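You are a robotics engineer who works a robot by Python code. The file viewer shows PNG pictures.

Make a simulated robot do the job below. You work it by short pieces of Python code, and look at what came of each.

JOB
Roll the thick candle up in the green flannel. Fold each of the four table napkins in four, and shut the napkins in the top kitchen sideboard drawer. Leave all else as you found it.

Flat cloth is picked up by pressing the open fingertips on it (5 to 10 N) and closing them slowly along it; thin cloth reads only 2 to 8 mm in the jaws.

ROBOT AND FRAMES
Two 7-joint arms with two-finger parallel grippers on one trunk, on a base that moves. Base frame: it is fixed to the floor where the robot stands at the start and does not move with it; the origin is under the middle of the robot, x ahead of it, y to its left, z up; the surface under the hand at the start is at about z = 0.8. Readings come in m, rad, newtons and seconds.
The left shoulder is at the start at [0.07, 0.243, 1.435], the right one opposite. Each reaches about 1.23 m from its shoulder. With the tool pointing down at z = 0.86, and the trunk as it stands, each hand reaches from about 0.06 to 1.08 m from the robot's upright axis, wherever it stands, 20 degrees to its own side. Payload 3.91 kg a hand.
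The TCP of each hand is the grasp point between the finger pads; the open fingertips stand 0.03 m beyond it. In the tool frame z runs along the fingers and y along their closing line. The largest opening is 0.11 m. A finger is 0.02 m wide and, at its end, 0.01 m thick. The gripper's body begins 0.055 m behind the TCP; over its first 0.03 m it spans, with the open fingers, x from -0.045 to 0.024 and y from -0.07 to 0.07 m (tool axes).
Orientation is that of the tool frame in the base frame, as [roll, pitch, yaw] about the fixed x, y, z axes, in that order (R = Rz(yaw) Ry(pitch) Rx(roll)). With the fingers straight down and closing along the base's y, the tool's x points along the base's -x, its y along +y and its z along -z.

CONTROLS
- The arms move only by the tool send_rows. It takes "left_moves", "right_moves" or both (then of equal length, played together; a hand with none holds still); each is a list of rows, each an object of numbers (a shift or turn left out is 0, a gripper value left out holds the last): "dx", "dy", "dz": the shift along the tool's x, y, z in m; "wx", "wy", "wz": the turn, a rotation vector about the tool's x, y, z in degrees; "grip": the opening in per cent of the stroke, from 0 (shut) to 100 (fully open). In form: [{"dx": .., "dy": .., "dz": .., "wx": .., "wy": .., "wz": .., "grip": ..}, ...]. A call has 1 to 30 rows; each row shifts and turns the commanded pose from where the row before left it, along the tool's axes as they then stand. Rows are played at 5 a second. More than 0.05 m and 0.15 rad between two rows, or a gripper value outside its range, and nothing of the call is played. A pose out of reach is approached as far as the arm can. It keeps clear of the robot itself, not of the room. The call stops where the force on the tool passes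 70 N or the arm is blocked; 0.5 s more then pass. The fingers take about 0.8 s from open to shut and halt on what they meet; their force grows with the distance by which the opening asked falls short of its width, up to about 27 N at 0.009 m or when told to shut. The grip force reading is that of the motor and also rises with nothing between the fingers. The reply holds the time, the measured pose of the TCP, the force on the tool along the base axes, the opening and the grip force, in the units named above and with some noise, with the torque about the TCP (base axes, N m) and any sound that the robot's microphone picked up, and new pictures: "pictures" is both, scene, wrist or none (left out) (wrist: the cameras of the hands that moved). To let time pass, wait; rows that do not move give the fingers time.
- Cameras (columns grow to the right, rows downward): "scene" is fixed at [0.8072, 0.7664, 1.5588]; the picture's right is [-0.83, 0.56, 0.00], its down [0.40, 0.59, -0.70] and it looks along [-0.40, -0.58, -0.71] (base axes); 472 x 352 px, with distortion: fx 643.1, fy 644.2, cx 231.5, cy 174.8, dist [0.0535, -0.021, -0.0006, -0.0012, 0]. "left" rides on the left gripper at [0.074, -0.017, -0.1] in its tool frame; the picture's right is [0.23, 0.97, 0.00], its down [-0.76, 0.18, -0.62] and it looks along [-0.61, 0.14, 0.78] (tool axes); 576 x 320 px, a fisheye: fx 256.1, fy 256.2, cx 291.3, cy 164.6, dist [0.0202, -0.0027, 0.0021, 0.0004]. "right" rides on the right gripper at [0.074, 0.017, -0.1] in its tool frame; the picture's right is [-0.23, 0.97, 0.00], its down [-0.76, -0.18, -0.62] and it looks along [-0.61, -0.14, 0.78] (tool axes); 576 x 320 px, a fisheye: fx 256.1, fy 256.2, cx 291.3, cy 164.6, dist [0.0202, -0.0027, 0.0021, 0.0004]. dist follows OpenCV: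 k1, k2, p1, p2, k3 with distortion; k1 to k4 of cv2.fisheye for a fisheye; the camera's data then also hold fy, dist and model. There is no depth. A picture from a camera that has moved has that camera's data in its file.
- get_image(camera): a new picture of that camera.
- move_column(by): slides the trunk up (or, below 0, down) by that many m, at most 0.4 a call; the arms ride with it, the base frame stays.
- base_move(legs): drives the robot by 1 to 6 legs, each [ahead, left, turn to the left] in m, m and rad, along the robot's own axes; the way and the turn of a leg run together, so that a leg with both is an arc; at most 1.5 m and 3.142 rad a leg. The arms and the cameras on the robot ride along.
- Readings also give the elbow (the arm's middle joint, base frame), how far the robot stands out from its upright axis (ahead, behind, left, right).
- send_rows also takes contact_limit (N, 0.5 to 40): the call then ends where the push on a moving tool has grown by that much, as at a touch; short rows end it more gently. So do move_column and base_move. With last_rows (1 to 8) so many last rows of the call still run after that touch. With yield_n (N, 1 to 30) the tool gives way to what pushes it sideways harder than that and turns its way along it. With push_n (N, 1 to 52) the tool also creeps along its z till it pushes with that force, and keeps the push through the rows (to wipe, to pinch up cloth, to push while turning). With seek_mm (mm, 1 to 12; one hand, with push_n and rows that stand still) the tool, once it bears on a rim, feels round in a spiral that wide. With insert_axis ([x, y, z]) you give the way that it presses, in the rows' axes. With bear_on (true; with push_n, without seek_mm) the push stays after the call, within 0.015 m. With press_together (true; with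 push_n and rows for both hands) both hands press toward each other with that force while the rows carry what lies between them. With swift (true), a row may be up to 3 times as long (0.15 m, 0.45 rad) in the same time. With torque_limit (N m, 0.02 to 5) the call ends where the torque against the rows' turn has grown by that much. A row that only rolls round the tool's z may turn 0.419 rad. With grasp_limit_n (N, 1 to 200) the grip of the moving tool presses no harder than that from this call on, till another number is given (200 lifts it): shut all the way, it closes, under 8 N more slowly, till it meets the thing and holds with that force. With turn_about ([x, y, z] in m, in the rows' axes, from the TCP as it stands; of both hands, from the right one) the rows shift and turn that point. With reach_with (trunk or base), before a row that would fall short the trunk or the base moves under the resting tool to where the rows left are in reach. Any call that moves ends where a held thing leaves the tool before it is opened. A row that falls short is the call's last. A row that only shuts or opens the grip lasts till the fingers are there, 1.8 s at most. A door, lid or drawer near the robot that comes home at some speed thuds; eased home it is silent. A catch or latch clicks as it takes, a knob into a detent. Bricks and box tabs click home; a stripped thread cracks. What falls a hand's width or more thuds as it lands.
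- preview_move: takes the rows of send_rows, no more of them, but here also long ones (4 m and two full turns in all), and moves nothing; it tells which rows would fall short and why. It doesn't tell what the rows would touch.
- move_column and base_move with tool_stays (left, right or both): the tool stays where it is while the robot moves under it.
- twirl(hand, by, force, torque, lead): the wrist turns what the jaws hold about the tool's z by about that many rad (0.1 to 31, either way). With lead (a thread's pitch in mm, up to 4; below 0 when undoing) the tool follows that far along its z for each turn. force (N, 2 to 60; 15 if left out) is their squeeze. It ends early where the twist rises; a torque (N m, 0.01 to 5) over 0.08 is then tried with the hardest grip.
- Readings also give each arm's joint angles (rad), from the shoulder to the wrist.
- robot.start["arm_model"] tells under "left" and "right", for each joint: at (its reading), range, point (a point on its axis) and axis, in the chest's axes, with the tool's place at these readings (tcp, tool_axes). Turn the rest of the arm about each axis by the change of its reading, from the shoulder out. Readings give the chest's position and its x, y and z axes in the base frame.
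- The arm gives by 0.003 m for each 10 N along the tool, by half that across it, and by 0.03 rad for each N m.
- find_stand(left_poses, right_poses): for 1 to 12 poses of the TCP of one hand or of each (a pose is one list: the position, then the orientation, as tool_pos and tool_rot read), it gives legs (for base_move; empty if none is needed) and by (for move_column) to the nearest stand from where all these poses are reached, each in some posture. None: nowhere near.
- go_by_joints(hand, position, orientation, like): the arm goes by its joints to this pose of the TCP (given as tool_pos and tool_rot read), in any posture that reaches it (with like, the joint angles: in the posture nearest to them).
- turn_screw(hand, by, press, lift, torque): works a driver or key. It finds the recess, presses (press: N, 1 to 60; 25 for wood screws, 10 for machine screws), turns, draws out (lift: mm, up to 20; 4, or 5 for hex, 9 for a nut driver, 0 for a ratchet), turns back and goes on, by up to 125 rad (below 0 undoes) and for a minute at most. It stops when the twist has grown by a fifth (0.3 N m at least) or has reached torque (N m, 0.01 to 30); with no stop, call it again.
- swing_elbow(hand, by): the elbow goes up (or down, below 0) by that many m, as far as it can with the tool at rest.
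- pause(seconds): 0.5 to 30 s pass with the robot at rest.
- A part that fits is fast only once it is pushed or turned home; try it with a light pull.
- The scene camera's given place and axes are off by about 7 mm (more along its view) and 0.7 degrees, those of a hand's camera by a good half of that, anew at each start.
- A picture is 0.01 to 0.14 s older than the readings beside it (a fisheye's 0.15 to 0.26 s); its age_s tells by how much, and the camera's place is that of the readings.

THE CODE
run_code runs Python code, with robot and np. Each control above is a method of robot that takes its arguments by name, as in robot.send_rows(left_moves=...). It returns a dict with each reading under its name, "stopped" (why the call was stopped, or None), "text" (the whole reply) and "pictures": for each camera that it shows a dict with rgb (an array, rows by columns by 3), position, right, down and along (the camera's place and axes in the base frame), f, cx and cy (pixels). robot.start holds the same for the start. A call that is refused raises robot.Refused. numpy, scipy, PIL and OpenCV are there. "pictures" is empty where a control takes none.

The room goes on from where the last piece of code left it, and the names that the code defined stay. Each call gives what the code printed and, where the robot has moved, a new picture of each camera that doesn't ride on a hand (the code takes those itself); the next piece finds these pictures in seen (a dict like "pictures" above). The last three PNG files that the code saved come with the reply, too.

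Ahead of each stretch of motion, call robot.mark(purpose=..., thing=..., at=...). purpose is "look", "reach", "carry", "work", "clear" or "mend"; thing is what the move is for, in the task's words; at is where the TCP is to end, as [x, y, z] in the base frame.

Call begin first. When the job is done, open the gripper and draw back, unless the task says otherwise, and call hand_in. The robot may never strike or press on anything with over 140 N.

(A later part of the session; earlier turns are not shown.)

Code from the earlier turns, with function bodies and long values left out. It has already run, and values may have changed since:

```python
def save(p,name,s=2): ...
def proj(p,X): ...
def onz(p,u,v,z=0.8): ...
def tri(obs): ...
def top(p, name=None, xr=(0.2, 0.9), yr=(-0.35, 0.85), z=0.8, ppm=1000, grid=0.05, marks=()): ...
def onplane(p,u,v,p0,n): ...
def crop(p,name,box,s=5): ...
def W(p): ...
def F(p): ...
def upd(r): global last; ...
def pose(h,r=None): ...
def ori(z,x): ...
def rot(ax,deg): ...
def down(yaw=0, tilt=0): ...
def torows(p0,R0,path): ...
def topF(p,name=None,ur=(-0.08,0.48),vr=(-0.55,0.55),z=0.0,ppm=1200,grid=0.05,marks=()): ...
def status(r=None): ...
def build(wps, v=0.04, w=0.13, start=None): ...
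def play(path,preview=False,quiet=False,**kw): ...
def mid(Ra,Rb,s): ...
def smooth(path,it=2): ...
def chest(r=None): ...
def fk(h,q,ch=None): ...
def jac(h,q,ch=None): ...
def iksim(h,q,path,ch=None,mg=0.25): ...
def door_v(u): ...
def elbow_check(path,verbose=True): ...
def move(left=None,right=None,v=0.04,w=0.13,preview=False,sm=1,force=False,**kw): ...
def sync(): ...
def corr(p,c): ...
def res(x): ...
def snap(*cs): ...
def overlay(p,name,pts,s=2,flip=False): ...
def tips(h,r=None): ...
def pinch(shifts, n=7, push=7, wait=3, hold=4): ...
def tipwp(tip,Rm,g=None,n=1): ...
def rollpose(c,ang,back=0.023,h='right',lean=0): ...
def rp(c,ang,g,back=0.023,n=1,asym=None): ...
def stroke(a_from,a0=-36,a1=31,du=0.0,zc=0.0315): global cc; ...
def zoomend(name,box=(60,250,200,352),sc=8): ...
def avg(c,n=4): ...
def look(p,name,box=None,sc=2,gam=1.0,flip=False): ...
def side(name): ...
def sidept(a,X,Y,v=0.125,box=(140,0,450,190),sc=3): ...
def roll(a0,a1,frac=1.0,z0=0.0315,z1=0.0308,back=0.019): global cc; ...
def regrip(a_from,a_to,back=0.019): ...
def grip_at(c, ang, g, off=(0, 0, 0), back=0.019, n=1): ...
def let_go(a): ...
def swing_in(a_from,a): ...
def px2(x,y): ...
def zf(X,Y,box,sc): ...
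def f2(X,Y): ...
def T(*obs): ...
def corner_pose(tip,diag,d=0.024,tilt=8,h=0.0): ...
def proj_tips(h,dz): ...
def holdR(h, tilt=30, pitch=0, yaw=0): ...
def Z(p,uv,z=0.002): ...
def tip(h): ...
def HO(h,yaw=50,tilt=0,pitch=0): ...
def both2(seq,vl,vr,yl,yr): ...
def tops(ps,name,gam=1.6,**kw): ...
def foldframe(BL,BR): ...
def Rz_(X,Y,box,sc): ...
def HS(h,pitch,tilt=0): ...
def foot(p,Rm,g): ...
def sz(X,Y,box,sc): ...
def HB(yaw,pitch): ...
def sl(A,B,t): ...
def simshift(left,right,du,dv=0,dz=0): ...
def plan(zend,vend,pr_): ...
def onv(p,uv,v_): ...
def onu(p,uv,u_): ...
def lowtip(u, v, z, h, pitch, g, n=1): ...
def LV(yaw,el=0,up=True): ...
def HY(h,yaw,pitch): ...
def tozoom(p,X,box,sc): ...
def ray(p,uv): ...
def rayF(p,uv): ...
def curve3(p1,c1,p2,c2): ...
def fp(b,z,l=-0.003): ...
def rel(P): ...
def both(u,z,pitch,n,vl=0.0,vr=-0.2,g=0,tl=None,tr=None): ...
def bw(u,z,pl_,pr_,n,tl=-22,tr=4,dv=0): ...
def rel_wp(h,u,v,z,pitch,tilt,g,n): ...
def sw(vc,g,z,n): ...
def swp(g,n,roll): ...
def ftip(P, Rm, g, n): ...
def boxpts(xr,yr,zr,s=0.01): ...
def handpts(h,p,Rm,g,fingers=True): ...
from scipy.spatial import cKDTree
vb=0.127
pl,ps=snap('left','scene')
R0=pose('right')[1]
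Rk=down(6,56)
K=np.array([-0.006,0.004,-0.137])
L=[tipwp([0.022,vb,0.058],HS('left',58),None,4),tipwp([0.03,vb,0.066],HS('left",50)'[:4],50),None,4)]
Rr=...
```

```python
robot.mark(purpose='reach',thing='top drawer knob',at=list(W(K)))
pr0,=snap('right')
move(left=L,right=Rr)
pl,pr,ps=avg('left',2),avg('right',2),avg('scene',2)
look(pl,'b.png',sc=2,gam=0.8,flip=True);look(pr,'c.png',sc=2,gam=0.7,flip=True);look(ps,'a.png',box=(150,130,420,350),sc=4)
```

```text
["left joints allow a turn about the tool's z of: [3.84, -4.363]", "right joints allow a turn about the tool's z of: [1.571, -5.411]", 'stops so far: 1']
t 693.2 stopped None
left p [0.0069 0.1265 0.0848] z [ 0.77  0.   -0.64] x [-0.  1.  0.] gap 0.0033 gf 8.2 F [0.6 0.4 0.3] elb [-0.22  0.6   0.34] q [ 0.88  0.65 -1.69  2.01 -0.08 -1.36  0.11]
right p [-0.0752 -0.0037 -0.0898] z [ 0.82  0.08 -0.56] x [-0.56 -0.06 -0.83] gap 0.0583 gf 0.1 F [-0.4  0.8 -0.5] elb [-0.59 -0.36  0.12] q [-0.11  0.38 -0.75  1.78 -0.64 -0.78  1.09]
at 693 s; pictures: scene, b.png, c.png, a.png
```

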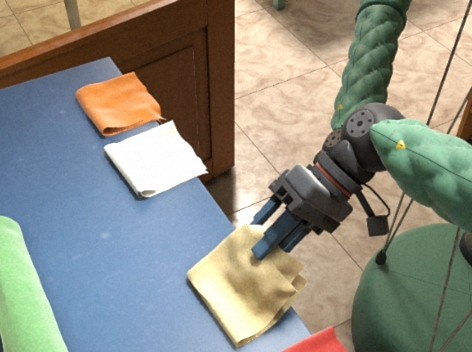

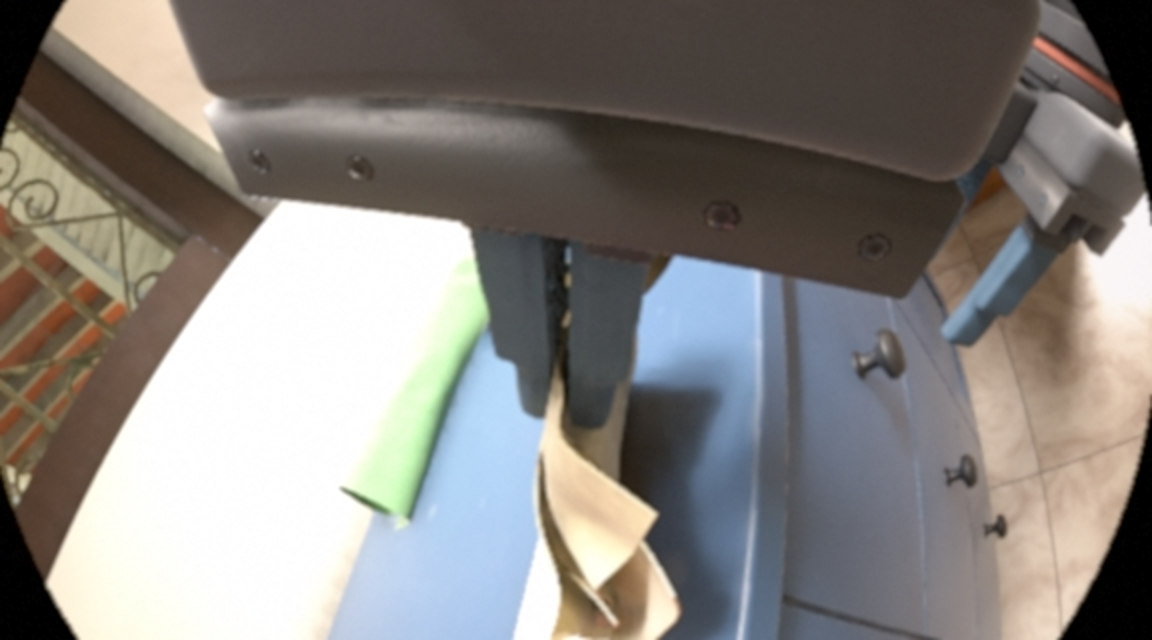

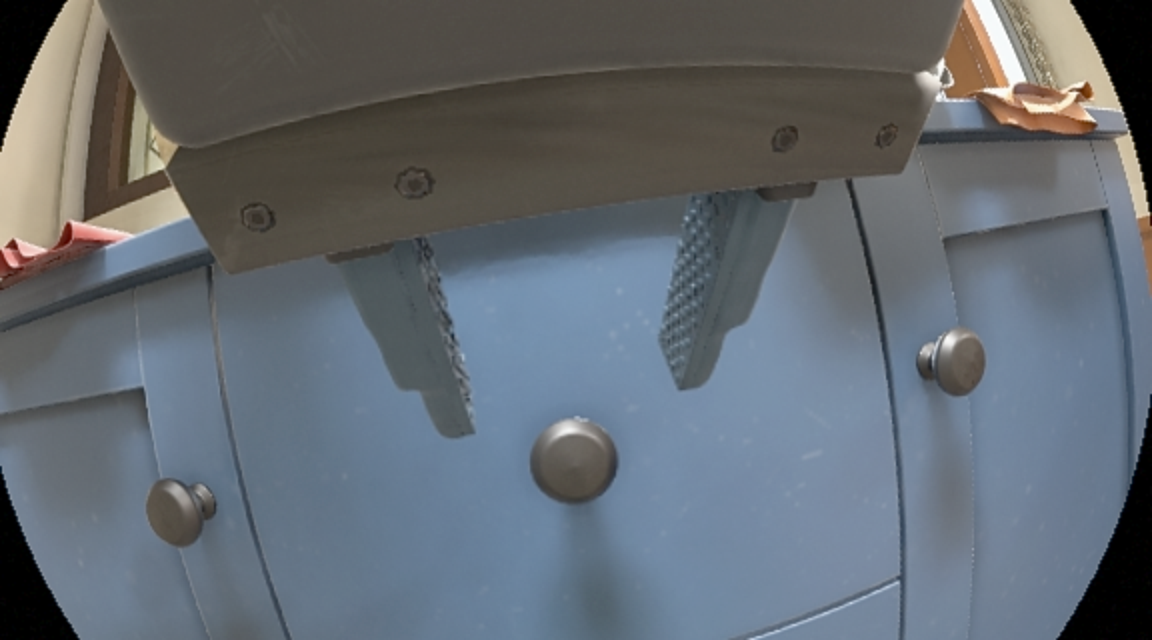

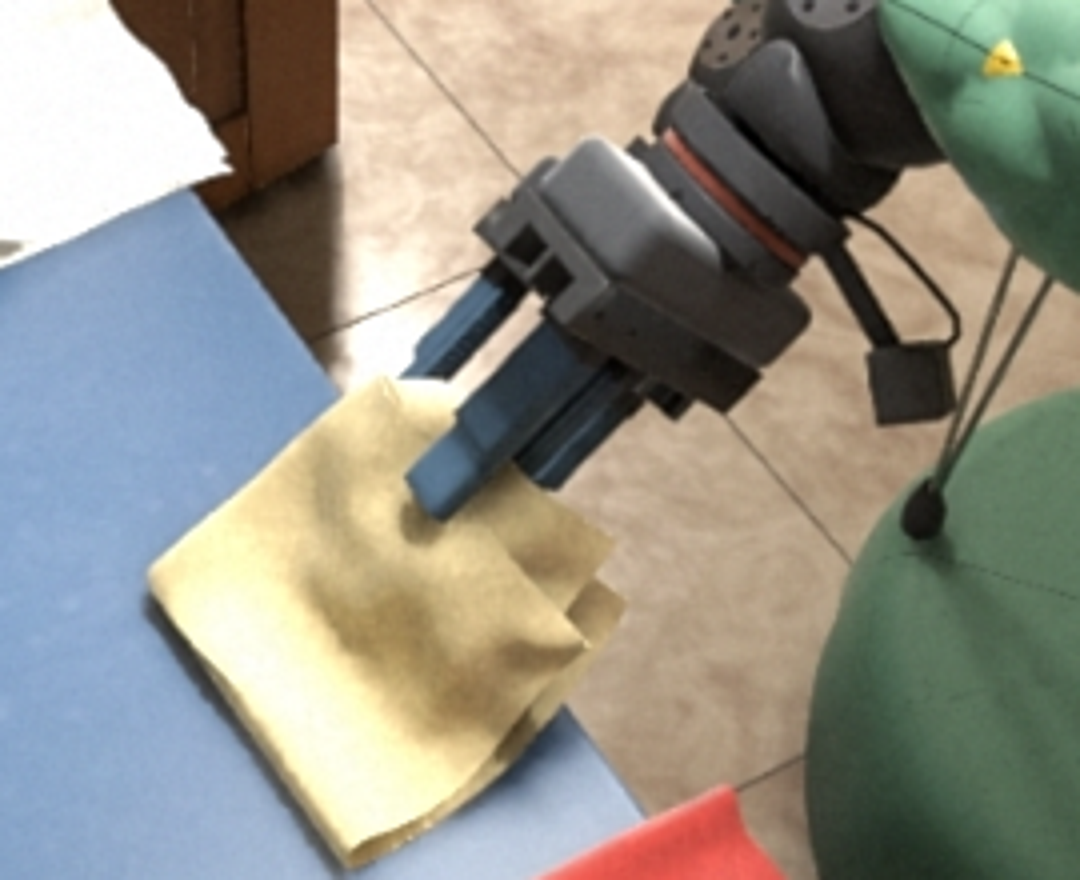

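```python
K=T((pr,f2(574.5,461)),(pl,f2(888,354)))
print(np.linalg.norm(K-F(pr['position']))*0.168)
print('foot',onv(pl,f2(857,364),K[1]),'front',onv(pl,f2(903,351),K[1]))
for X in [(212,268),(850,182),(902,578),(750,638)]: print(X,onu(pr,f2(*X),0.02))
```

```text
[-0.0061  0.0011 -0.1383] [[np.float64(0.9), np.float64(-1.0)], [np.float64(0.4), np.float64(0.7)]]
0.03323197279000644
foot [ 0.0162  0.0011 -0.1385] front [-0.0156  0.0011 -0.143 ]
(212, 268) [ 0.02    0.1615 -0.0257]
(850, 182) [ 0.02   -0.162  -0.0413]
(902, 578) [ 0.02   -0.1603 -0.2556]
(750, 638) [ 0.02   -0.0677 -0.256 ]
at 693 s; pictures: none, as the robot has not moved
```

```python
Rk=down(3,57);tk=np.array([0.0055,0.0015,-0.146])
robot.mark(purpose='reach',thing='top drawer knob',at=list(W(tk-0.03*Rk[:,2])))
move(right=[tipwp(tk-0.025*Rk[:,2],Rk,0.052,3),tipwp(tk,Rk,0.047,3)])
move(right=[tipwp(tk,Rk,0.0,1)],sm=0)
pl,pr=snap('left','right')
look(pl,'b.png',box=(40,60,200,220),sc=5,gam=0.8,flip=True);look(pr,'c.png',sc=2,gam=0.7,flip=True)
```

```text
["right joints allow a turn about the tool's z of: [1.396, -5.411]", 'stops so far: 1']
t 695.0 stopped None
left p [0.0069 0.1267 0.085 ] z [ 0.77  0.   -0.64] x [-0.  1.  0.] gap 0.0033 gf 8.5 F [0.6 0.4 0.3] elb [-0.22  0.6   0.34] q [ 0.88  0.65 -1.69  2.01 -0.08 -1.36  0.11]
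right p [-0.0196  0.0003 -0.1293] z [ 0.84  0.05 -0.54] x [-0.54 -0.03 -0.84] gap 0.0473 gf 0.0 F [-0.5  1.2 -0.6] elb [-0.56 -0.32  0.11] q [-0.04  0.3  -0.72  1.6  -0.72 -0.7   1.17]
   ["right joints allow a turn about the tool's z of: [1.396, -5.411]", 'stops so far: 1']
t 696.0 stopped None
left p [0.0069 0.1269 0.0849] z [ 0.77  0.   -0.64] x [-0.  1.  0.] gap 0.0033 gf 8.9 F [0.6 0.4 0.3] elb [-0.22  0.6   0.34] q [ 0.88  0.65 -1.69  2.01 -0.08 -1.36  0.11]
right p [-0.0196  0.0018 -0.1296] z [ 0.84  0.04 -0.54] x [-0.54 -0.03 -0.84] gap 0.0345 gf 27.0 F [ 0.3  4.4 -0.2] elb [-0.56 -0.31  0.11] q [-0.04  0.29 -0.71  1.6  -0.72 -0.7   1.17]
at 696 s; pictures: scene, b.png, c.png
```

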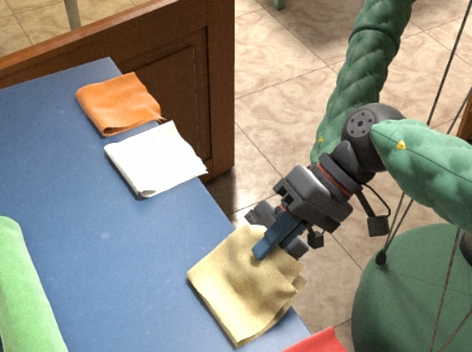

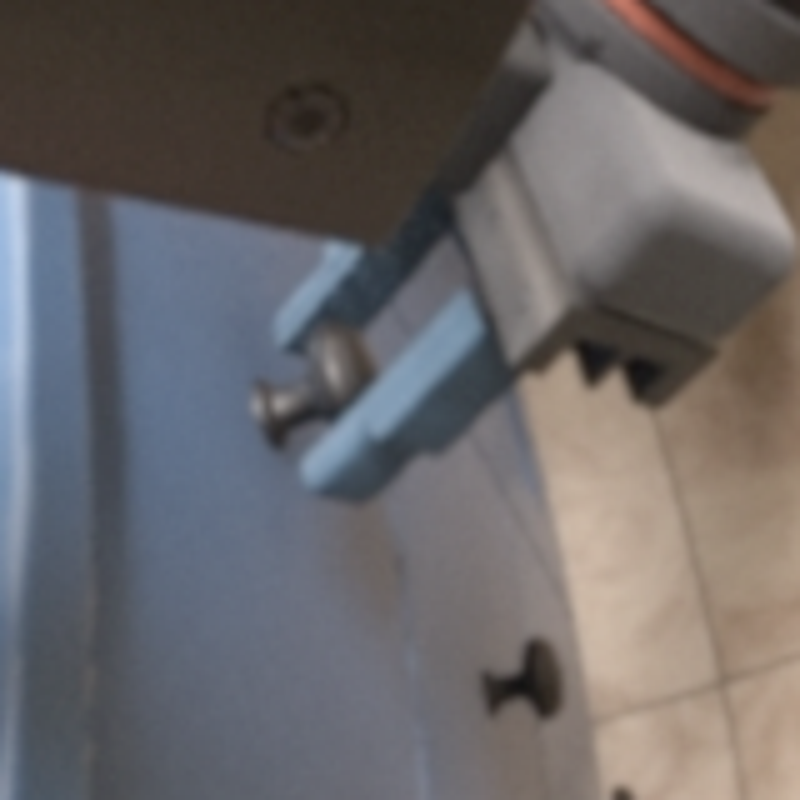

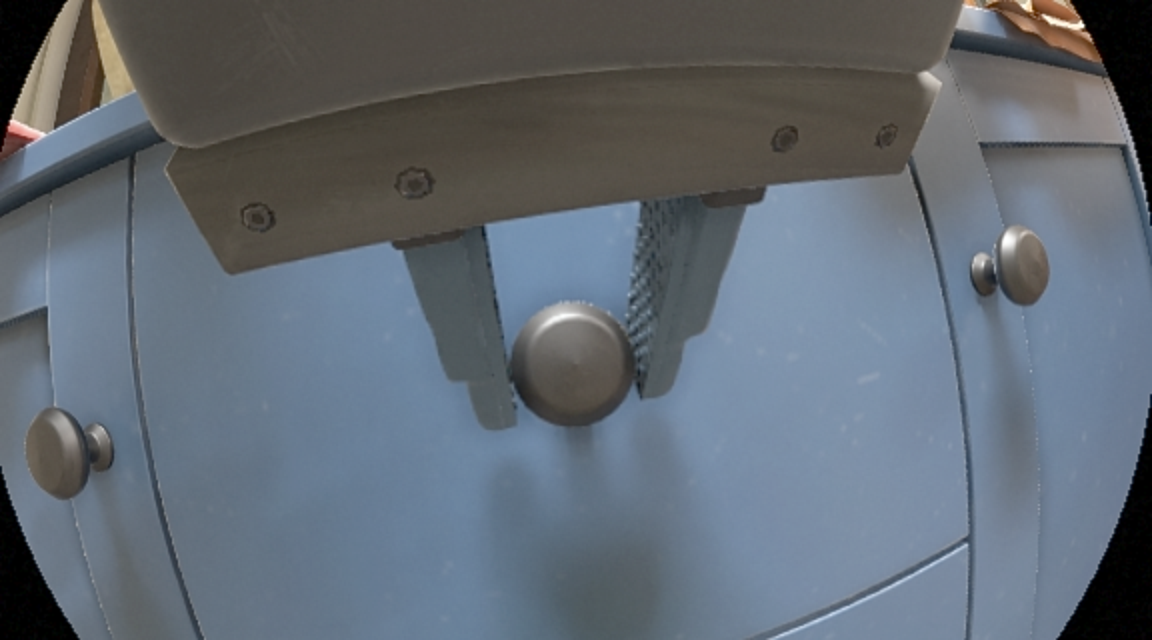

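```python
p0,Rk0=pose('right');pk0=p0.copy()
robot.mark(purpose='work',thing='top drawer',at=list(W(p0+[-0.26,0,0])))
move(right=[(p0+[-0.03,0.0003,0],Rk0,0,5)],sm=0,contact_limit=28)
pl,pr,ps=snap('left','right','scene')
look(pl,'b.png',sc=2,gam=0.8,flip=True)
```

```text
["right joints allow a turn about the tool's z of: [1.396, -5.411]", 'stops so far: 1']
t 697.7 stopped None
left p [0.0069 0.1271 0.0849] z [ 0.77  0.   -0.64] x [-0.  1.  0.] gap 0.0033 gf 8.8 F [0.7 0.5 0.2] elb [-0.22  0.6   0.34] q [ 0.88  0.65 -1.69  2.01 -0.08 -1.36  0.11]
right p [-0.048   0.0017 -0.1296] z [ 0.84  0.04 -0.54] x [-0.54 -0.02 -0.84] gap 0.0345 gf 27.0 F [ 3.2  5.2 -0.4] elb [-0.58 -0.32  0.11] q [-0.09  0.3  -0.72  1.64 -0.76 -0.72  1.19]
at 698 s; pictures: scene, b.png
```

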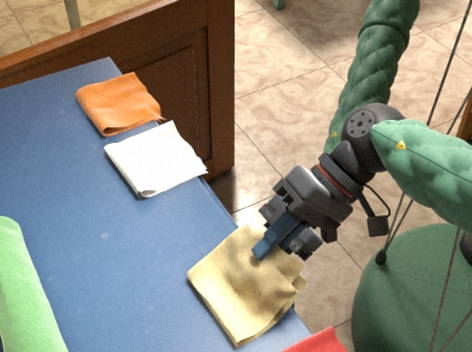

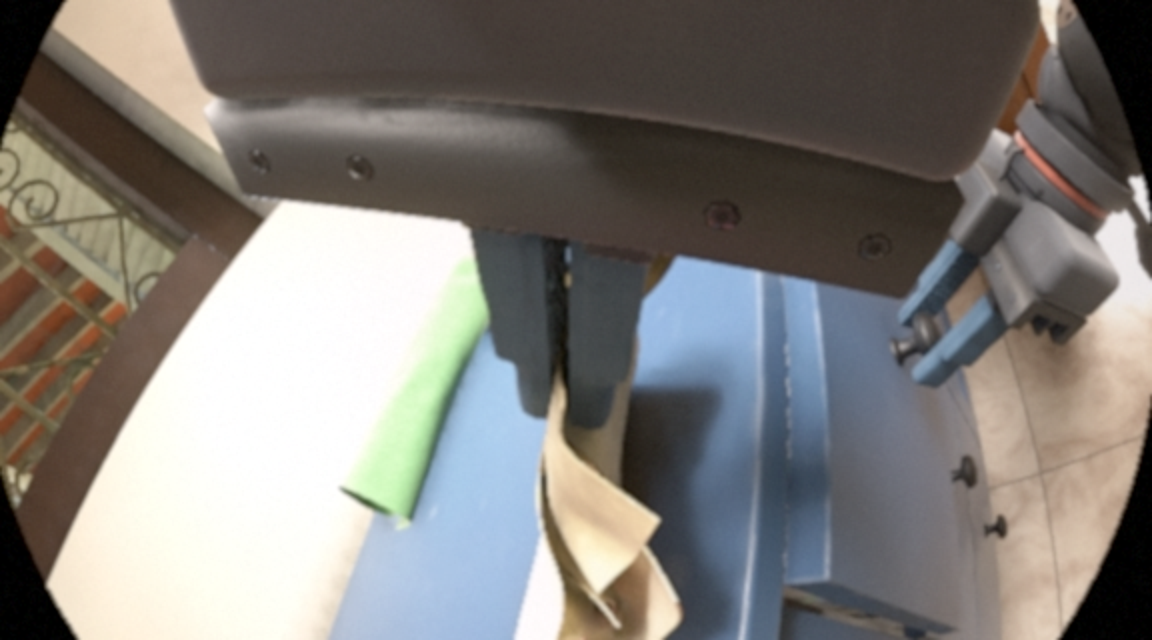

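```python
p0,Rk0=pose('right')
move(right=[(p0+[-0.17,0.0005,0],Rk0,0,10)],sm=1,yield_n=6)
pl,pr,ps=snap('left','right','scene')
look(pl,'b.png',sc=2,gam=0.8,flip=True);look(ps,'a.png',sc=2);look(pr,'c.png',sc=2,gam=0.8,flip=True)
```

```text
["right joints allow a turn about the tool's z of: [1.222, -5.411]", 'stops so far: 1']
t 700.2 stopped None
left p [0.0065 0.127  0.0851] z [ 0.77  0.   -0.64] x [-0.  1.  0.] gap 0.0033 gf 9.2 F [1.2 0.4 0.1] elb [-0.22  0.6   0.34] q [ 0.88  0.65 -1.69  2.01 -0.08 -1.36  0.11]
right p [-0.2186  0.0002 -0.1294] z [ 0.84  0.04 -0.54] x [-0.54 -0.02 -0.84] gap 0.0345 gf 27.1 F [ 2.7  4.1 -0.7] elb [-0.73 -0.33  0.14] q [-0.38  0.32 -0.69  1.8  -1.   -0.71  1.3 ]
at 700 s; pictures: scene, b.png, a.png, c.png
```

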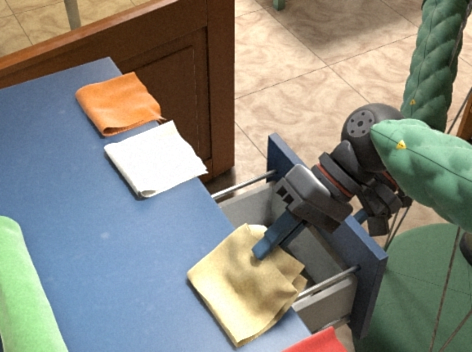

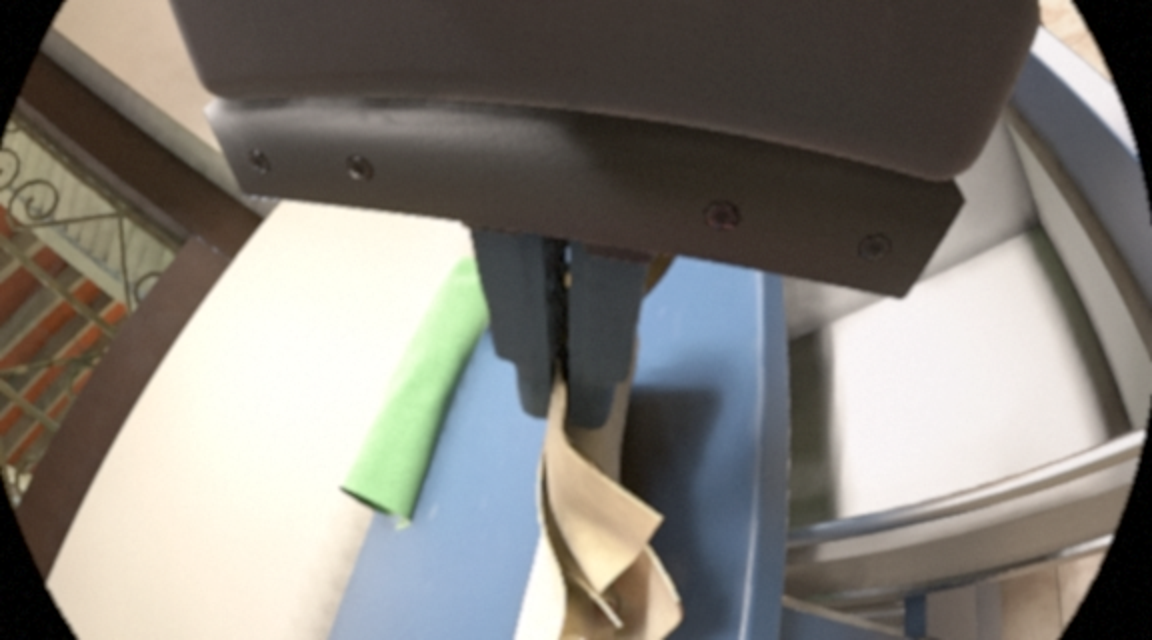

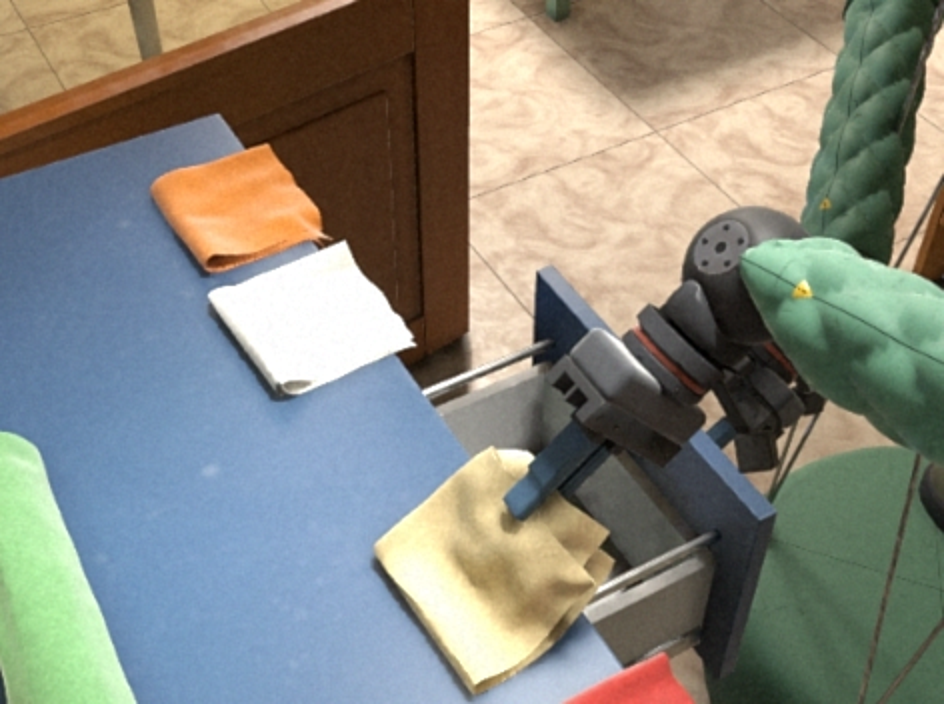

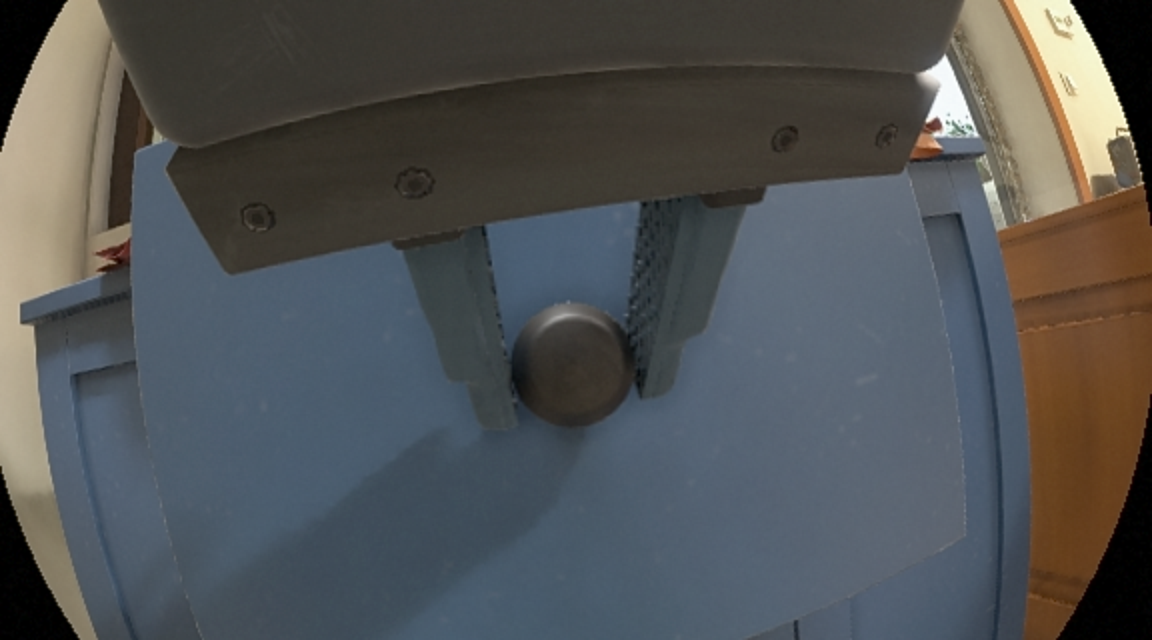

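```python
p0,Rk0=pose('right')
move(right=[(p0+[-0.10,0.0,0],Rk0,0,10)],sm=0,contact_limit=9,yield_n=6)
print('out',pk0[0]-pose('right')[0][0])
pl,pr,ps=avg('left',2),avg('right',1),avg('scene',3)
look(pl,'b.png',sc=2,gam=0.8,flip=True);look(ps,'a.png',box=(190,110,472,352),sc=4)
```

```text
["right joints allow a turn about the tool's z of: [1.047, -5.411]", 'stops so far: 1']
t 704.6 stopped None
left p [0.0069 0.1269 0.0848] z [ 0.77  0.   -0.64] x [-0.  1.  0.] gap 0.0033 gf 9.2 F [1.  0.4 0.2] elb [-0.22  0.6   0.34] q [ 0.88  0.65 -1.69  2.   -0.08 -1.36  0.11]
right p [-0.3178 -0.0006 -0.1293] z [ 0.84  0.03 -0.54] x [-0.54 -0.02 -0.84] gap 0.0343 gf 27.3 F [ 2.9  0.8 -0.7] elb [-0.8  -0.33  0.17] q [-0.54  0.33 -0.68  1.85 -1.2  -0.7   1.42]
out 0.2982431113939514
at 705 s; pictures: scene, b.png, a.png
```

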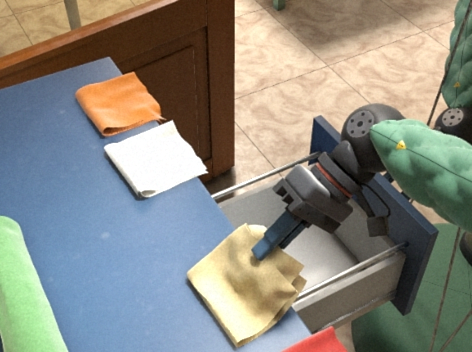

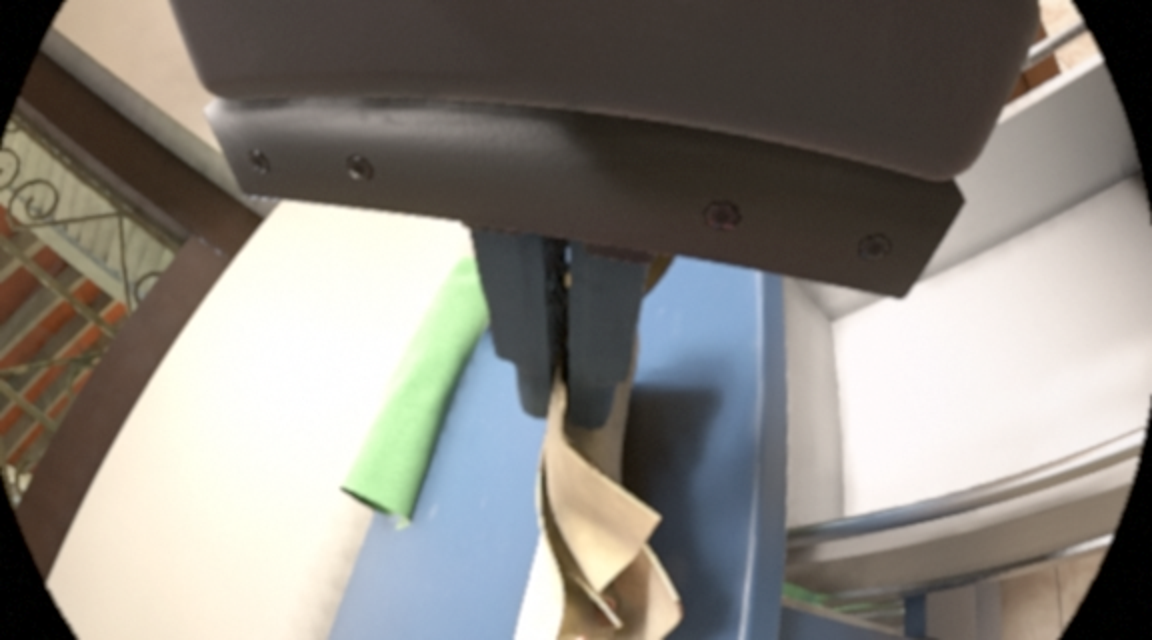

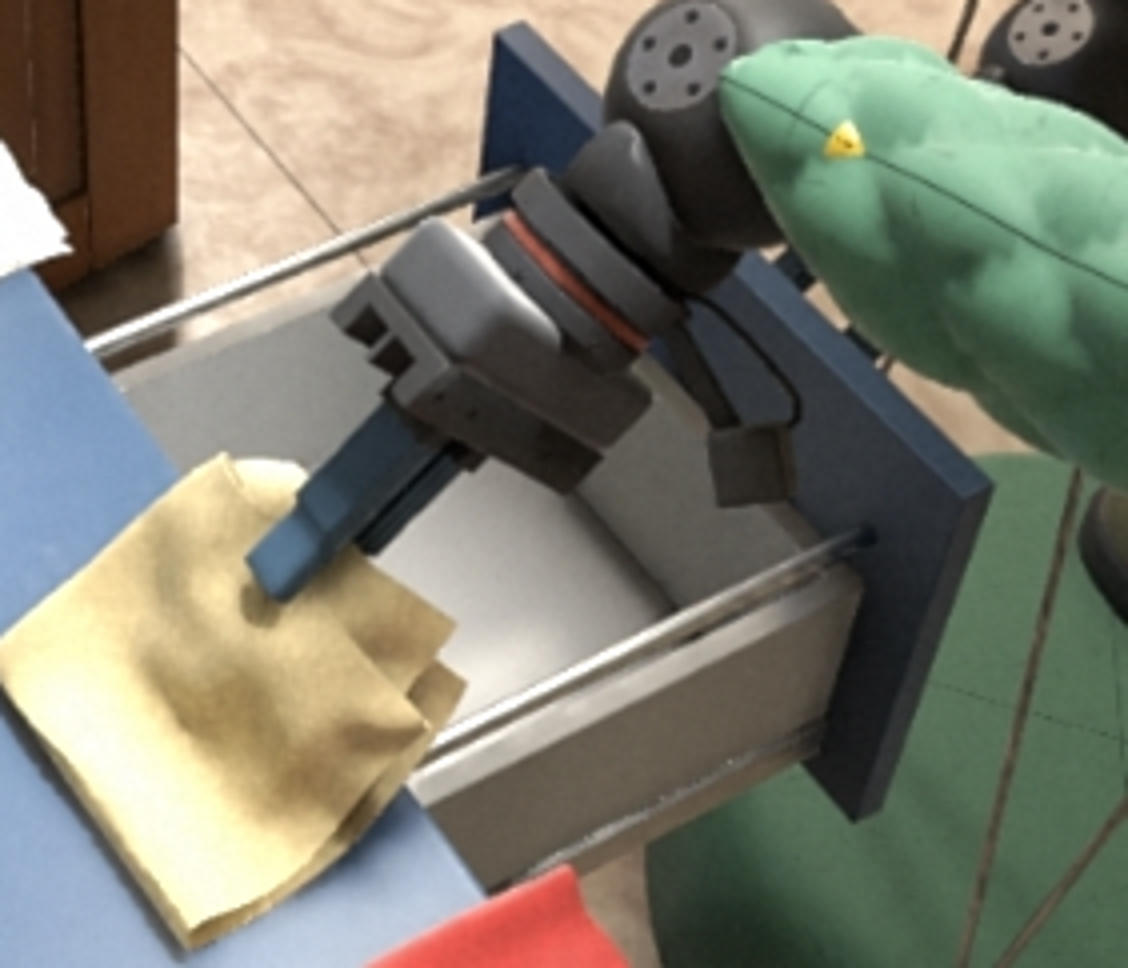

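```python
bs=(190,110,472,352);S=lambda *x:sz(*x,bs,4)
for nm,X in [('panel top L outer',(990,487)),('panel top L inner',(963,497)),('panel top R inner',(497,32)),('panel top R outer',(525,20))]:
    print(nm,Z(ps,S(*X),-0.022).round(3))
for nm,X in [('rail L',(865,537)),('rail R',(520,178)),('wall L top outer',(860,575)),('front wall top',(775,500))]:
    print(nm,onu(ps,S(*X),-0.262).round(3))
for X in [(575,492),(675,605)]: print('floor front',[onu(ps,S(*X),u_).round(3).tolist() for u_ in (-0.25,-0.245)])
for z_ in (-0.22,-0.23,-0.24):
    print(z_,'back R corner',Z(pl,f2(833,320),z_).round(3),'back',Z(pl,f2(843,512),z_).round(3),'R wall',Z(pl,f2(1135,177),z_).round(3),Z(pl,f2(980,250),z_).round(3))
for X in [(1000,127),(1100,65)]: print('R wall top inner',[onv(pl,f2(*X),vv).round(3).tolist() for vv in (-0.125,-0.135)])
for X in [(140,385),(330,300)]: print('R wall top inner (scene)',[onv(ps,S(*X),vv).round(3).tolist() for vv in (-0.125,-0.135)])
for X in [(430,800),(800,605)]: print('L wall top outer (scene)',[onv(ps,S(*X),vv).round(3).tolist() for vv in (0.14,0.15)])
for X in [(450,740),(800,570)]: print('L rail (scene)',[onv(ps,S(*X),vv).round(3).tolist() for vv in (0.135,0.145)])
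for X in [(800,535),(1130,440)]: print('L rail (left)',[onv(pl,f2(*X),vv).round(3).tolist() for vv in (0.135,0.145)])
print(F(pl['position']))
```

```text
panel top L outer [-0.271  0.16  -0.022]
panel top L inner [-0.259  0.159 -0.022]
panel top R inner [-0.256 -0.16  -0.022]
panel top R outer [-0.272 -0.161 -0.022]
rail L [-0.262  0.117 -0.095]
rail R [-0.262 -0.137 -0.1  ]
wall L top outer [-0.262  0.12  -0.117]
front wall top [-0.262  0.065 -0.126]
floor front [[-0.25, -0.05, -0.237], [-0.245, -0.045, -0.228]]
floor front [[-0.25, 0.032, -0.234], [-0.245, 0.037, -0.225]]
-0.22 back R corner [ 0.064 -0.111 -0.22 ] back [ 0.067  0.07  -0.22 ] R wall [-0.239 -0.11  -0.22 ] [-0.086 -0.116 -0.22 ]
-0.23 back R corner [ 0.068 -0.12  -0.23 ] back [ 0.071  0.066 -0.23 ] R wall [-0.243 -0.119 -0.23 ] [-0.086 -0.124 -0.23 ]
-0.24 back R corner [ 0.073 -0.129 -0.24 ] back [ 0.075  0.063 -0.24 ] R wall [-0.247 -0.128 -0.24 ] [-0.086 -0.133 -0.24 ]
R wall top inner [[-0.141, -0.125, -0.123], [-0.143, -0.135, -0.131]]
R wall top inner [[-0.235, -0.125, -0.119], [-0.239, -0.135, -0.127]]
R wall top inner (scene) [[-0.047, -0.125, -0.12], [-0.052, -0.135, -0.132]]
R wall top inner (scene) [[-0.148, -0.125, -0.115], [-0.155, -0.135, -0.128]]
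L wall top outer (scene) [[-0.032, 0.14, -0.09], [-0.024, 0.15, -0.07]]
L wall top outer (scene) [[-0.207, 0.14, -0.08], [-0.195, 0.15, -0.061]]
L rail (scene) [[-0.042, 0.135, -0.064], [-0.034, 0.145, -0.045]]
L rail (scene) [[-0.208, 0.135, -0.063], [-0.196, 0.145, -0.045]]
L rail (left) [[0.016, 0.135, -0.054], [-0.001, 0.145, -0.022]]
L rail (left) [[-0.115, 0.135, -0.045], [-0.11, 0.145, -0.015]]
[-0.0856  0.1961  0.139 ]
at 705 s; pictures: none, as the robot has not moved
```

```python
p0,Rk0=pose('right')
wp=[(p0+[-0.036,0.0,0],Rk0,0,8)]
move(right=wp,preview=True)
move(right=wp,sm=0,contact_limit=6)
print('out',pk0[0]-pose('right')[0][0])
```

```text
right elbow clearance 0.54 at [-0.81 -0.33  0.17] end [-0.83 -0.34  0.18] minz 0.17 q_end [-0.58  0.33 -0.69  1.85 -1.25 -0.71  1.46] least margin j1 0.57
8 rows: every row is in reach
  off right [ 0.0263 -0.      0.0001] 0.002
STOPPED stopped in row 4 (right hand): the force on the tool changed by as much as was asked; the commanded pose now lies on the row's line, as far along as the tool got
   ["right joints allow a turn about the tool's z of: [1.047, -5.411]", 'stops so far: 1', "stopped in row 4 (right hand): the force on the tool changed by as much as was asked; the commanded pose now lies on the row's line, as far along as the tool got"]
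t 705.9 stopped stopped in row 4 (right hand): the force on the tool changed by as much as was asked; the commanded pose now lies on the row's line, as far along as the tool got
left p [0.0064 0.127  0.0847] z [ 0.77  0.   -0.64] x [-0.  1.  0.] gap 0.0033 gf 8.8 F [0.8 0.2 0.5] elb [-0.22  0.6   0.34] q [ 0.88  0.65 -1.69  2.   -0.08 -1.36  0.11]
right p [-0.3276 -0.0006 -0.1292] z [ 0.84  0.03 -0.54] x [-0.54 -0.02 -0.84] gap 0.0343 gf 26.6 F [-0.6  3.7 -0.5] elb [-0.81 -0.33  0.18] q [-0.56  0.32 -0.68  1.85 -1.22 -0.7   1.43]
out 0.30798471202176075
at 706 s; pictures: scene
```

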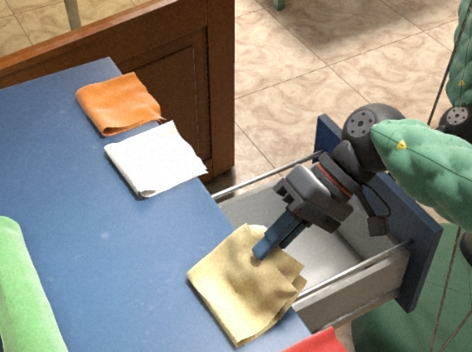

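```python
OUT=pk0[0]-pose('right')[0][0];pk_open,Rk_open=pose('right');t0=tip('right');print(t0)
Rw=HS('right',84,14)
R_=[tipwp(t0+[-0.004,0,0.004],Rk_open,0.058,2),tipwp(t0+[-0.016,-0.005,0.05],Rk_open,0.058,2),tipwp([-0.325,-0.06,-0.01],sl(Rk_open,Rw,0.15),0.055,3),tipwp([-0.27,-0.15,0.06],sl(Rk_open,Rw,0.45),0.05,4),tipwp([-0.15,-0.195,0.07],sl(Rk_open,Rw,0.8),0.05,4),tipwp([-0.06,-0.19,0.035],HS('right',76,14),0.05,4)]
move(right=R_,preview=True)
vd=-0.008
def obst():
    P=[boxpts((0.018-OUT+0.006,0.036-OUT+0.004),(-0.162,0.162),(-0.256,-0.022)),boxpts((0.004,0.03),(-0.5,0.5),(-0.02,0.0),0.006)]
    for s in(-1,1):
        P.append(boxpts((-0.268,0.06),sorted((s*0.112,s*0.125)),(-0.24,-0.112),0.008));P.append(boxpts((-0.268,0.06),sorted((s*0.118,s*0.13)),(-0.09,-0.078),0.006))
        P.append(boxpts((0.018,0.03),sorted((s*0.135,s*0.5)),(-0.3,-0.02)));P.append(boxpts((-0.018,0.02),sorted((s*0.176,s*0.21)),(-0.162,-0.128)))
    P+= [boxpts((-0.268,-0.256),(-0.12,0.12),(-0.24,-0.112)),boxpts((0.056,0.066),(-0.12,0.12),(-0.24,-0.112))]
    return np.vstack(P)
OB=obst();OBT=cKDTree(OB)
def clear(h,wps,v=0.04,w=0.13,sm=1,g=None,fingers=True):
    path=smooth(build({h:wps},v,w),sm)[h];out=[]
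    for p,Rm,g_ in path:
        P=handpts(h,p,Rm,g_,fingers);d,i=OBT.query(P);k=d.argmin();out.append((d[k],OB[i[k]]))
    print(h,'clear',[round(float(x[0]),3) for x in out],'worst at',min(out,key=lambda x:x[0])[1].round(3))
clear('right',R_)
Lh=[tipwp([0.06,0.11,0.125],HS('left',30),None,3),tipwp([0.02,0.05,0.16],HS('left',18),None,3),tipwp([-0.045,vd,0.12],HS('left',18),None,4),tipwp([-0.045,vd,0.0],HS('left',28),None,4)]
Ll=[tipwp([u,vd,z],HS('left',p_),None,n) for u,z,p_,n in [(-0.03,-0.065,39,3),(-0.005,-0.108,45,3),(-0.012,-0.15,42,3),(-0.035,-0.185,38,2),(-0.06,-0.204,34,2),(-0.072,-0.208,33,1)]]
move(left=Lh+Ll,preview=True);clear('left',Lh+Ll)
```

```text
[-0.3024  0.0002 -0.1455]
   right elbow clearance 0.25 at [-0.6  -0.58  0.26] end [-0.6  -0.58  0.26] minz 0.17 q_end [-0.16  0.85 -0.71  1.99 -1.09 -0.55  0.23] least margin j4 0.27
20 rows: every row is in reach
right clear [0.014, 0.017, 0.022, 0.027, 0.029, 0.03, 0.037, 0.037, 0.033, 0.039, 0.05, 0.054, 0.055, 0.039, 0.042, 0.047, 0.046, 0.043, 0.042, 0.052] worst at [-0.284 -0.02  -0.134]
   left elbow clearance 0.25 at [-0.21  0.6   0.36] end [-0.23  0.42  0.23] minz 0.23 q_end [ 0.7   0.29 -1.83  1.48  0.05 -1.16  0.23] least margin j6 0.46
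28 rows: every row is in reach
left clear [0.078, 0.1, 0.119, 0.132, 0.144, 0.151, 0.147, 0.139, 0.134, 0.123, 0.101, 0.075, 0.053, 0.039, 0.036, 0.035, 0.039, 0.042, 0.029, 0.021, 0.02, 0.021, 0.031, 0.029, 0.026, 0.026, 0.026, 0.022] worst at [ 0.004 -0.03  -0.013]
at 706 s; pictures: scene
```

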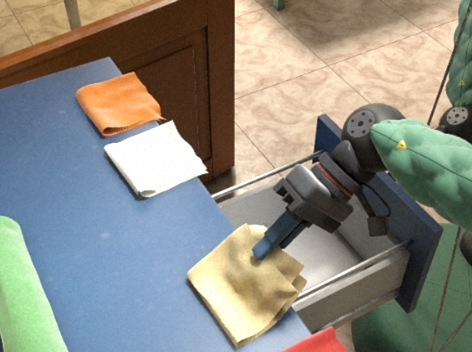

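```python
robot.mark(purpose='carry',thing='beige napkin',at=list(W(Ll[-1][0])))
Lm=[tipwp([0.04,0.125,0.085],HS('left',44),None,2),tipwp([0.055,0.115,0.12],HS('left',32),None,2),tipwp([0.04,0.08,0.155],HS('left',22),None,3),tipwp([-0.01,0.025,0.155],HS('left',18),None,4),tipwp([-0.045,vd,0.10],HS('left',19),None,4),tipwp([-0.045,vd,0.0],HS('left',28),None,4)]
move(left=Lm,right=R_)
pl,pr,ps=snap('left','right','scene')
look(pl,'b.png',sc=2,gam=0.8,flip=True);look(ps,'a.png',box=(150,90,432,332),sc=4);look(pr,'c.png',sc=2,gam=0.8,flip=True)
```

```text
off right [0.0019 0.0033 0.0005] 0.015
   ["left joints allow a turn about the tool's z of: [3.84, -4.014]", "right joints allow a turn about the tool's z of: [5.585, -3.491]", 'stops so far: 1']
t 711.0 stopped None
left p [-0.0582 -0.0075  0.0267] z [ 0.47  0.   -0.88] x [-0.  1.  0.] gap 0.0033 gf 8.8 F [-0.   0.2 -0.2] elb [-0.17  0.48  0.3 ] q [ 0.88  0.4  -1.71  1.88  0.33 -1.44  0.09]
right p [-0.0864 -0.194   0.0425] z [ 0.94  0.26 -0.24] x [ 0.25 -0.97 -0.06] gap 0.0515 gf 0.1 F [-1.   1.  -0.6] elb [-0.6  -0.58  0.26] q [-0.17  0.86 -0.72  2.01 -1.1  -0.55  0.23]
at 711 s; pictures: scene, b.png, a.png, c.png
```

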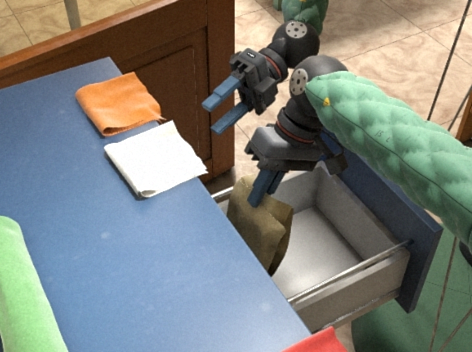

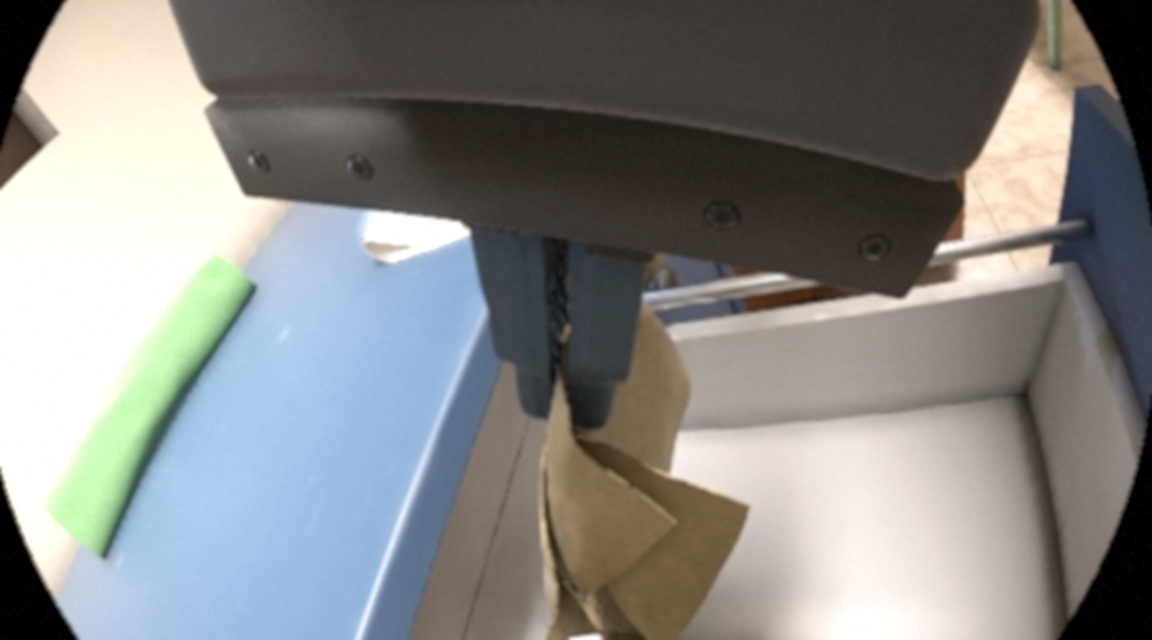

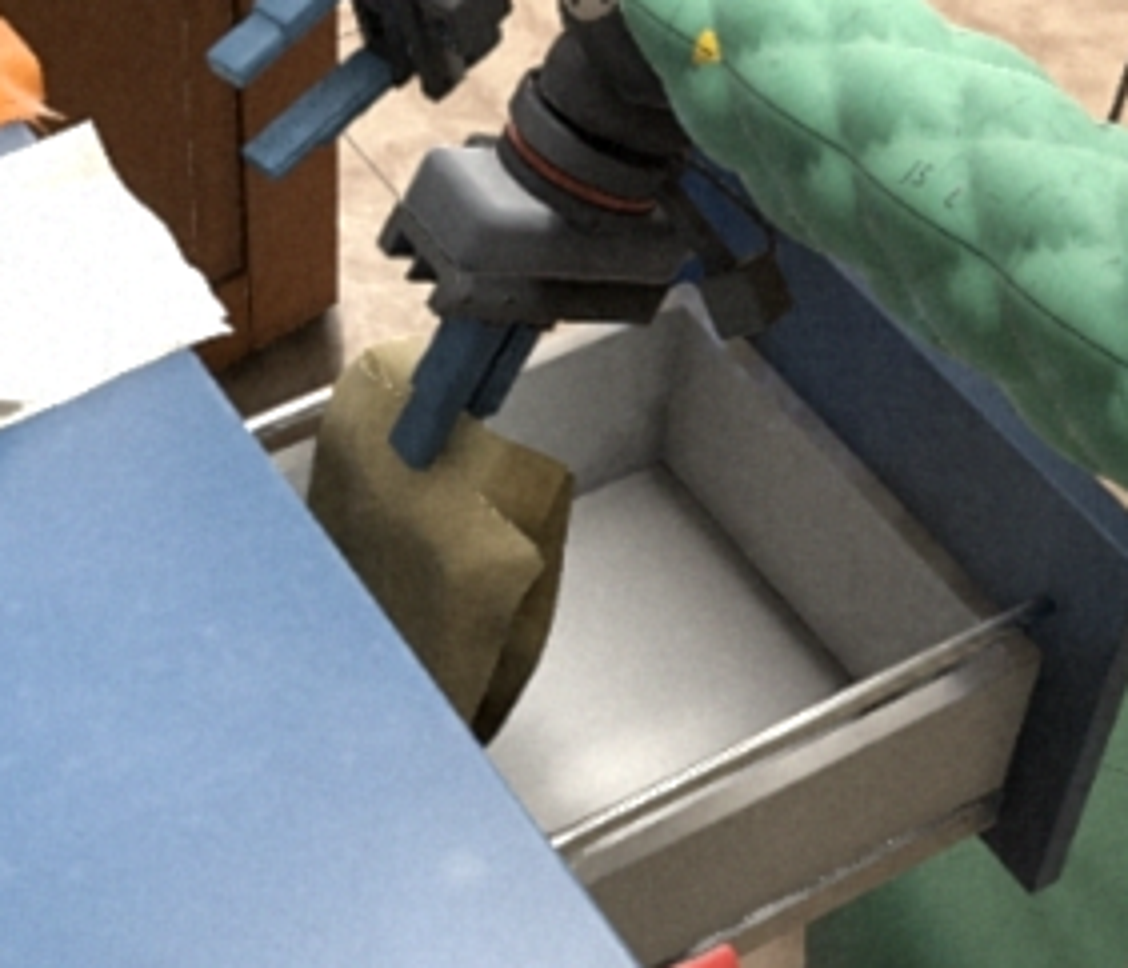

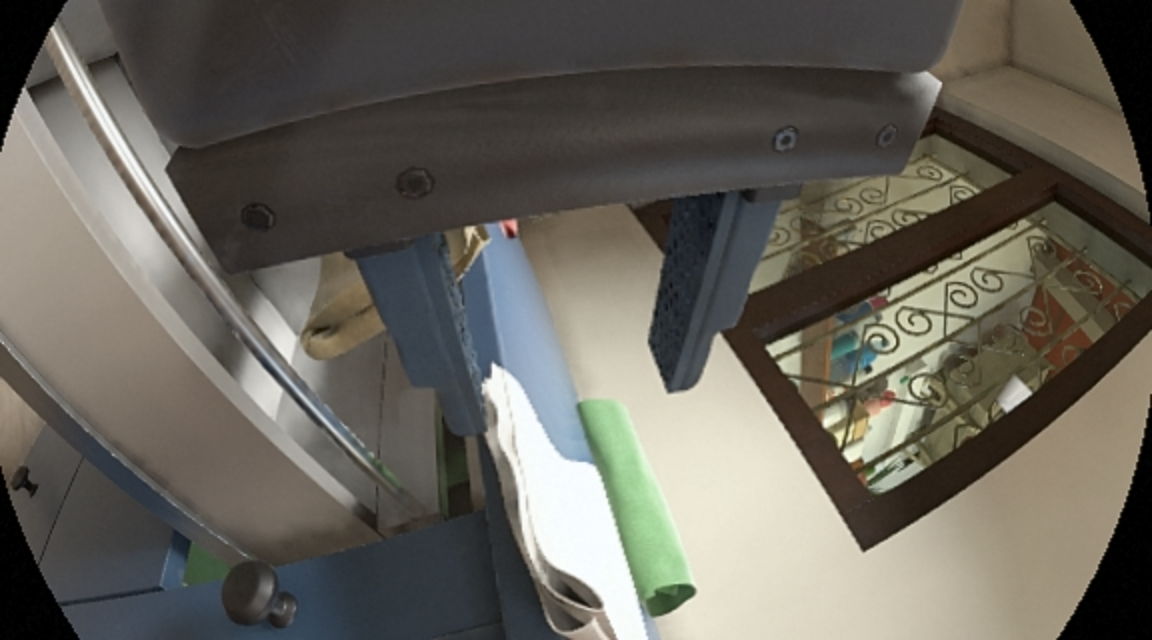

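```python
pl,ps=avg('left',3),avg('scene',3)
bl=(185,0,335,170);bs=(220,170,310,285)
look(pl,'b.png',box=bl,sc=6,gam=0.9,flip=True);look(ps,'a.png',box=bs,sc=9,gam=0.6)
B=(150,90,432,332)
for a in [(747,507),(675,520)]:
    for b in [(572,475),(543,565),(560,600)]:
        print(a,b,end=' ');T((pl,f2(*a)),(ps,sz(*b,B,4)))
T((pl,f2(1026,394)),(ps,sz(660,460,B,4)))
T((pl,f2(1066,270)),(ps,sz(683,285,B,4)))
print(tip('left'))
```

```text
(747, 507) (572, 475) [-0.097   0.0175 -0.0139] [[np.float64(0.3), np.float64(0.6)], [np.float64(0.2), np.float64(0.1)]]
(747, 507) (543, 565) [-0.0885  0.0042 -0.0721] [[np.float64(-3.6), np.float64(-8.2)], [np.float64(-3.1), np.float64(-2.6)]]
(747, 507) (560, 600) [-0.0892  0.0072 -0.0844] [[np.float64(-6.8), np.float64(-16.5)], [np.float64(-6.4), np.float64(-5.6)]]
(675, 520) (572, 475) [-0.0862  0.0295  0.0059] [[np.float64(-1.4), np.float64(-3.6)], [np.float64(-0.8), np.float64(-0.8)]]
(675, 520) (543, 565) [-0.0734  0.0221 -0.0409] [[np.float64(-5.2), np.float64(-13.9)], [np.float64(-4.3), np.float64(-4.0)]]
(675, 520) (560, 600) [-0.0734  0.0262 -0.0505] [[np.float64(-8.2), np.float64(-23.7)], [np.float64(-7.5), np.float64(-7.2)]]
[-0.2596 -0.1254 -0.2334] [[np.float64(1.9), np.float64(1.3)], [np.float64(1.7), np.float64(0.4)]]
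[-0.3079 -0.1896 -0.1854] [[np.float64(-0.2), np.float64(0.6)], [np.float64(-0.1), np.float64(0.4)]]
[-0.0442 -0.0074  0.0002]
at 711 s; pictures: b.png, a.png
```

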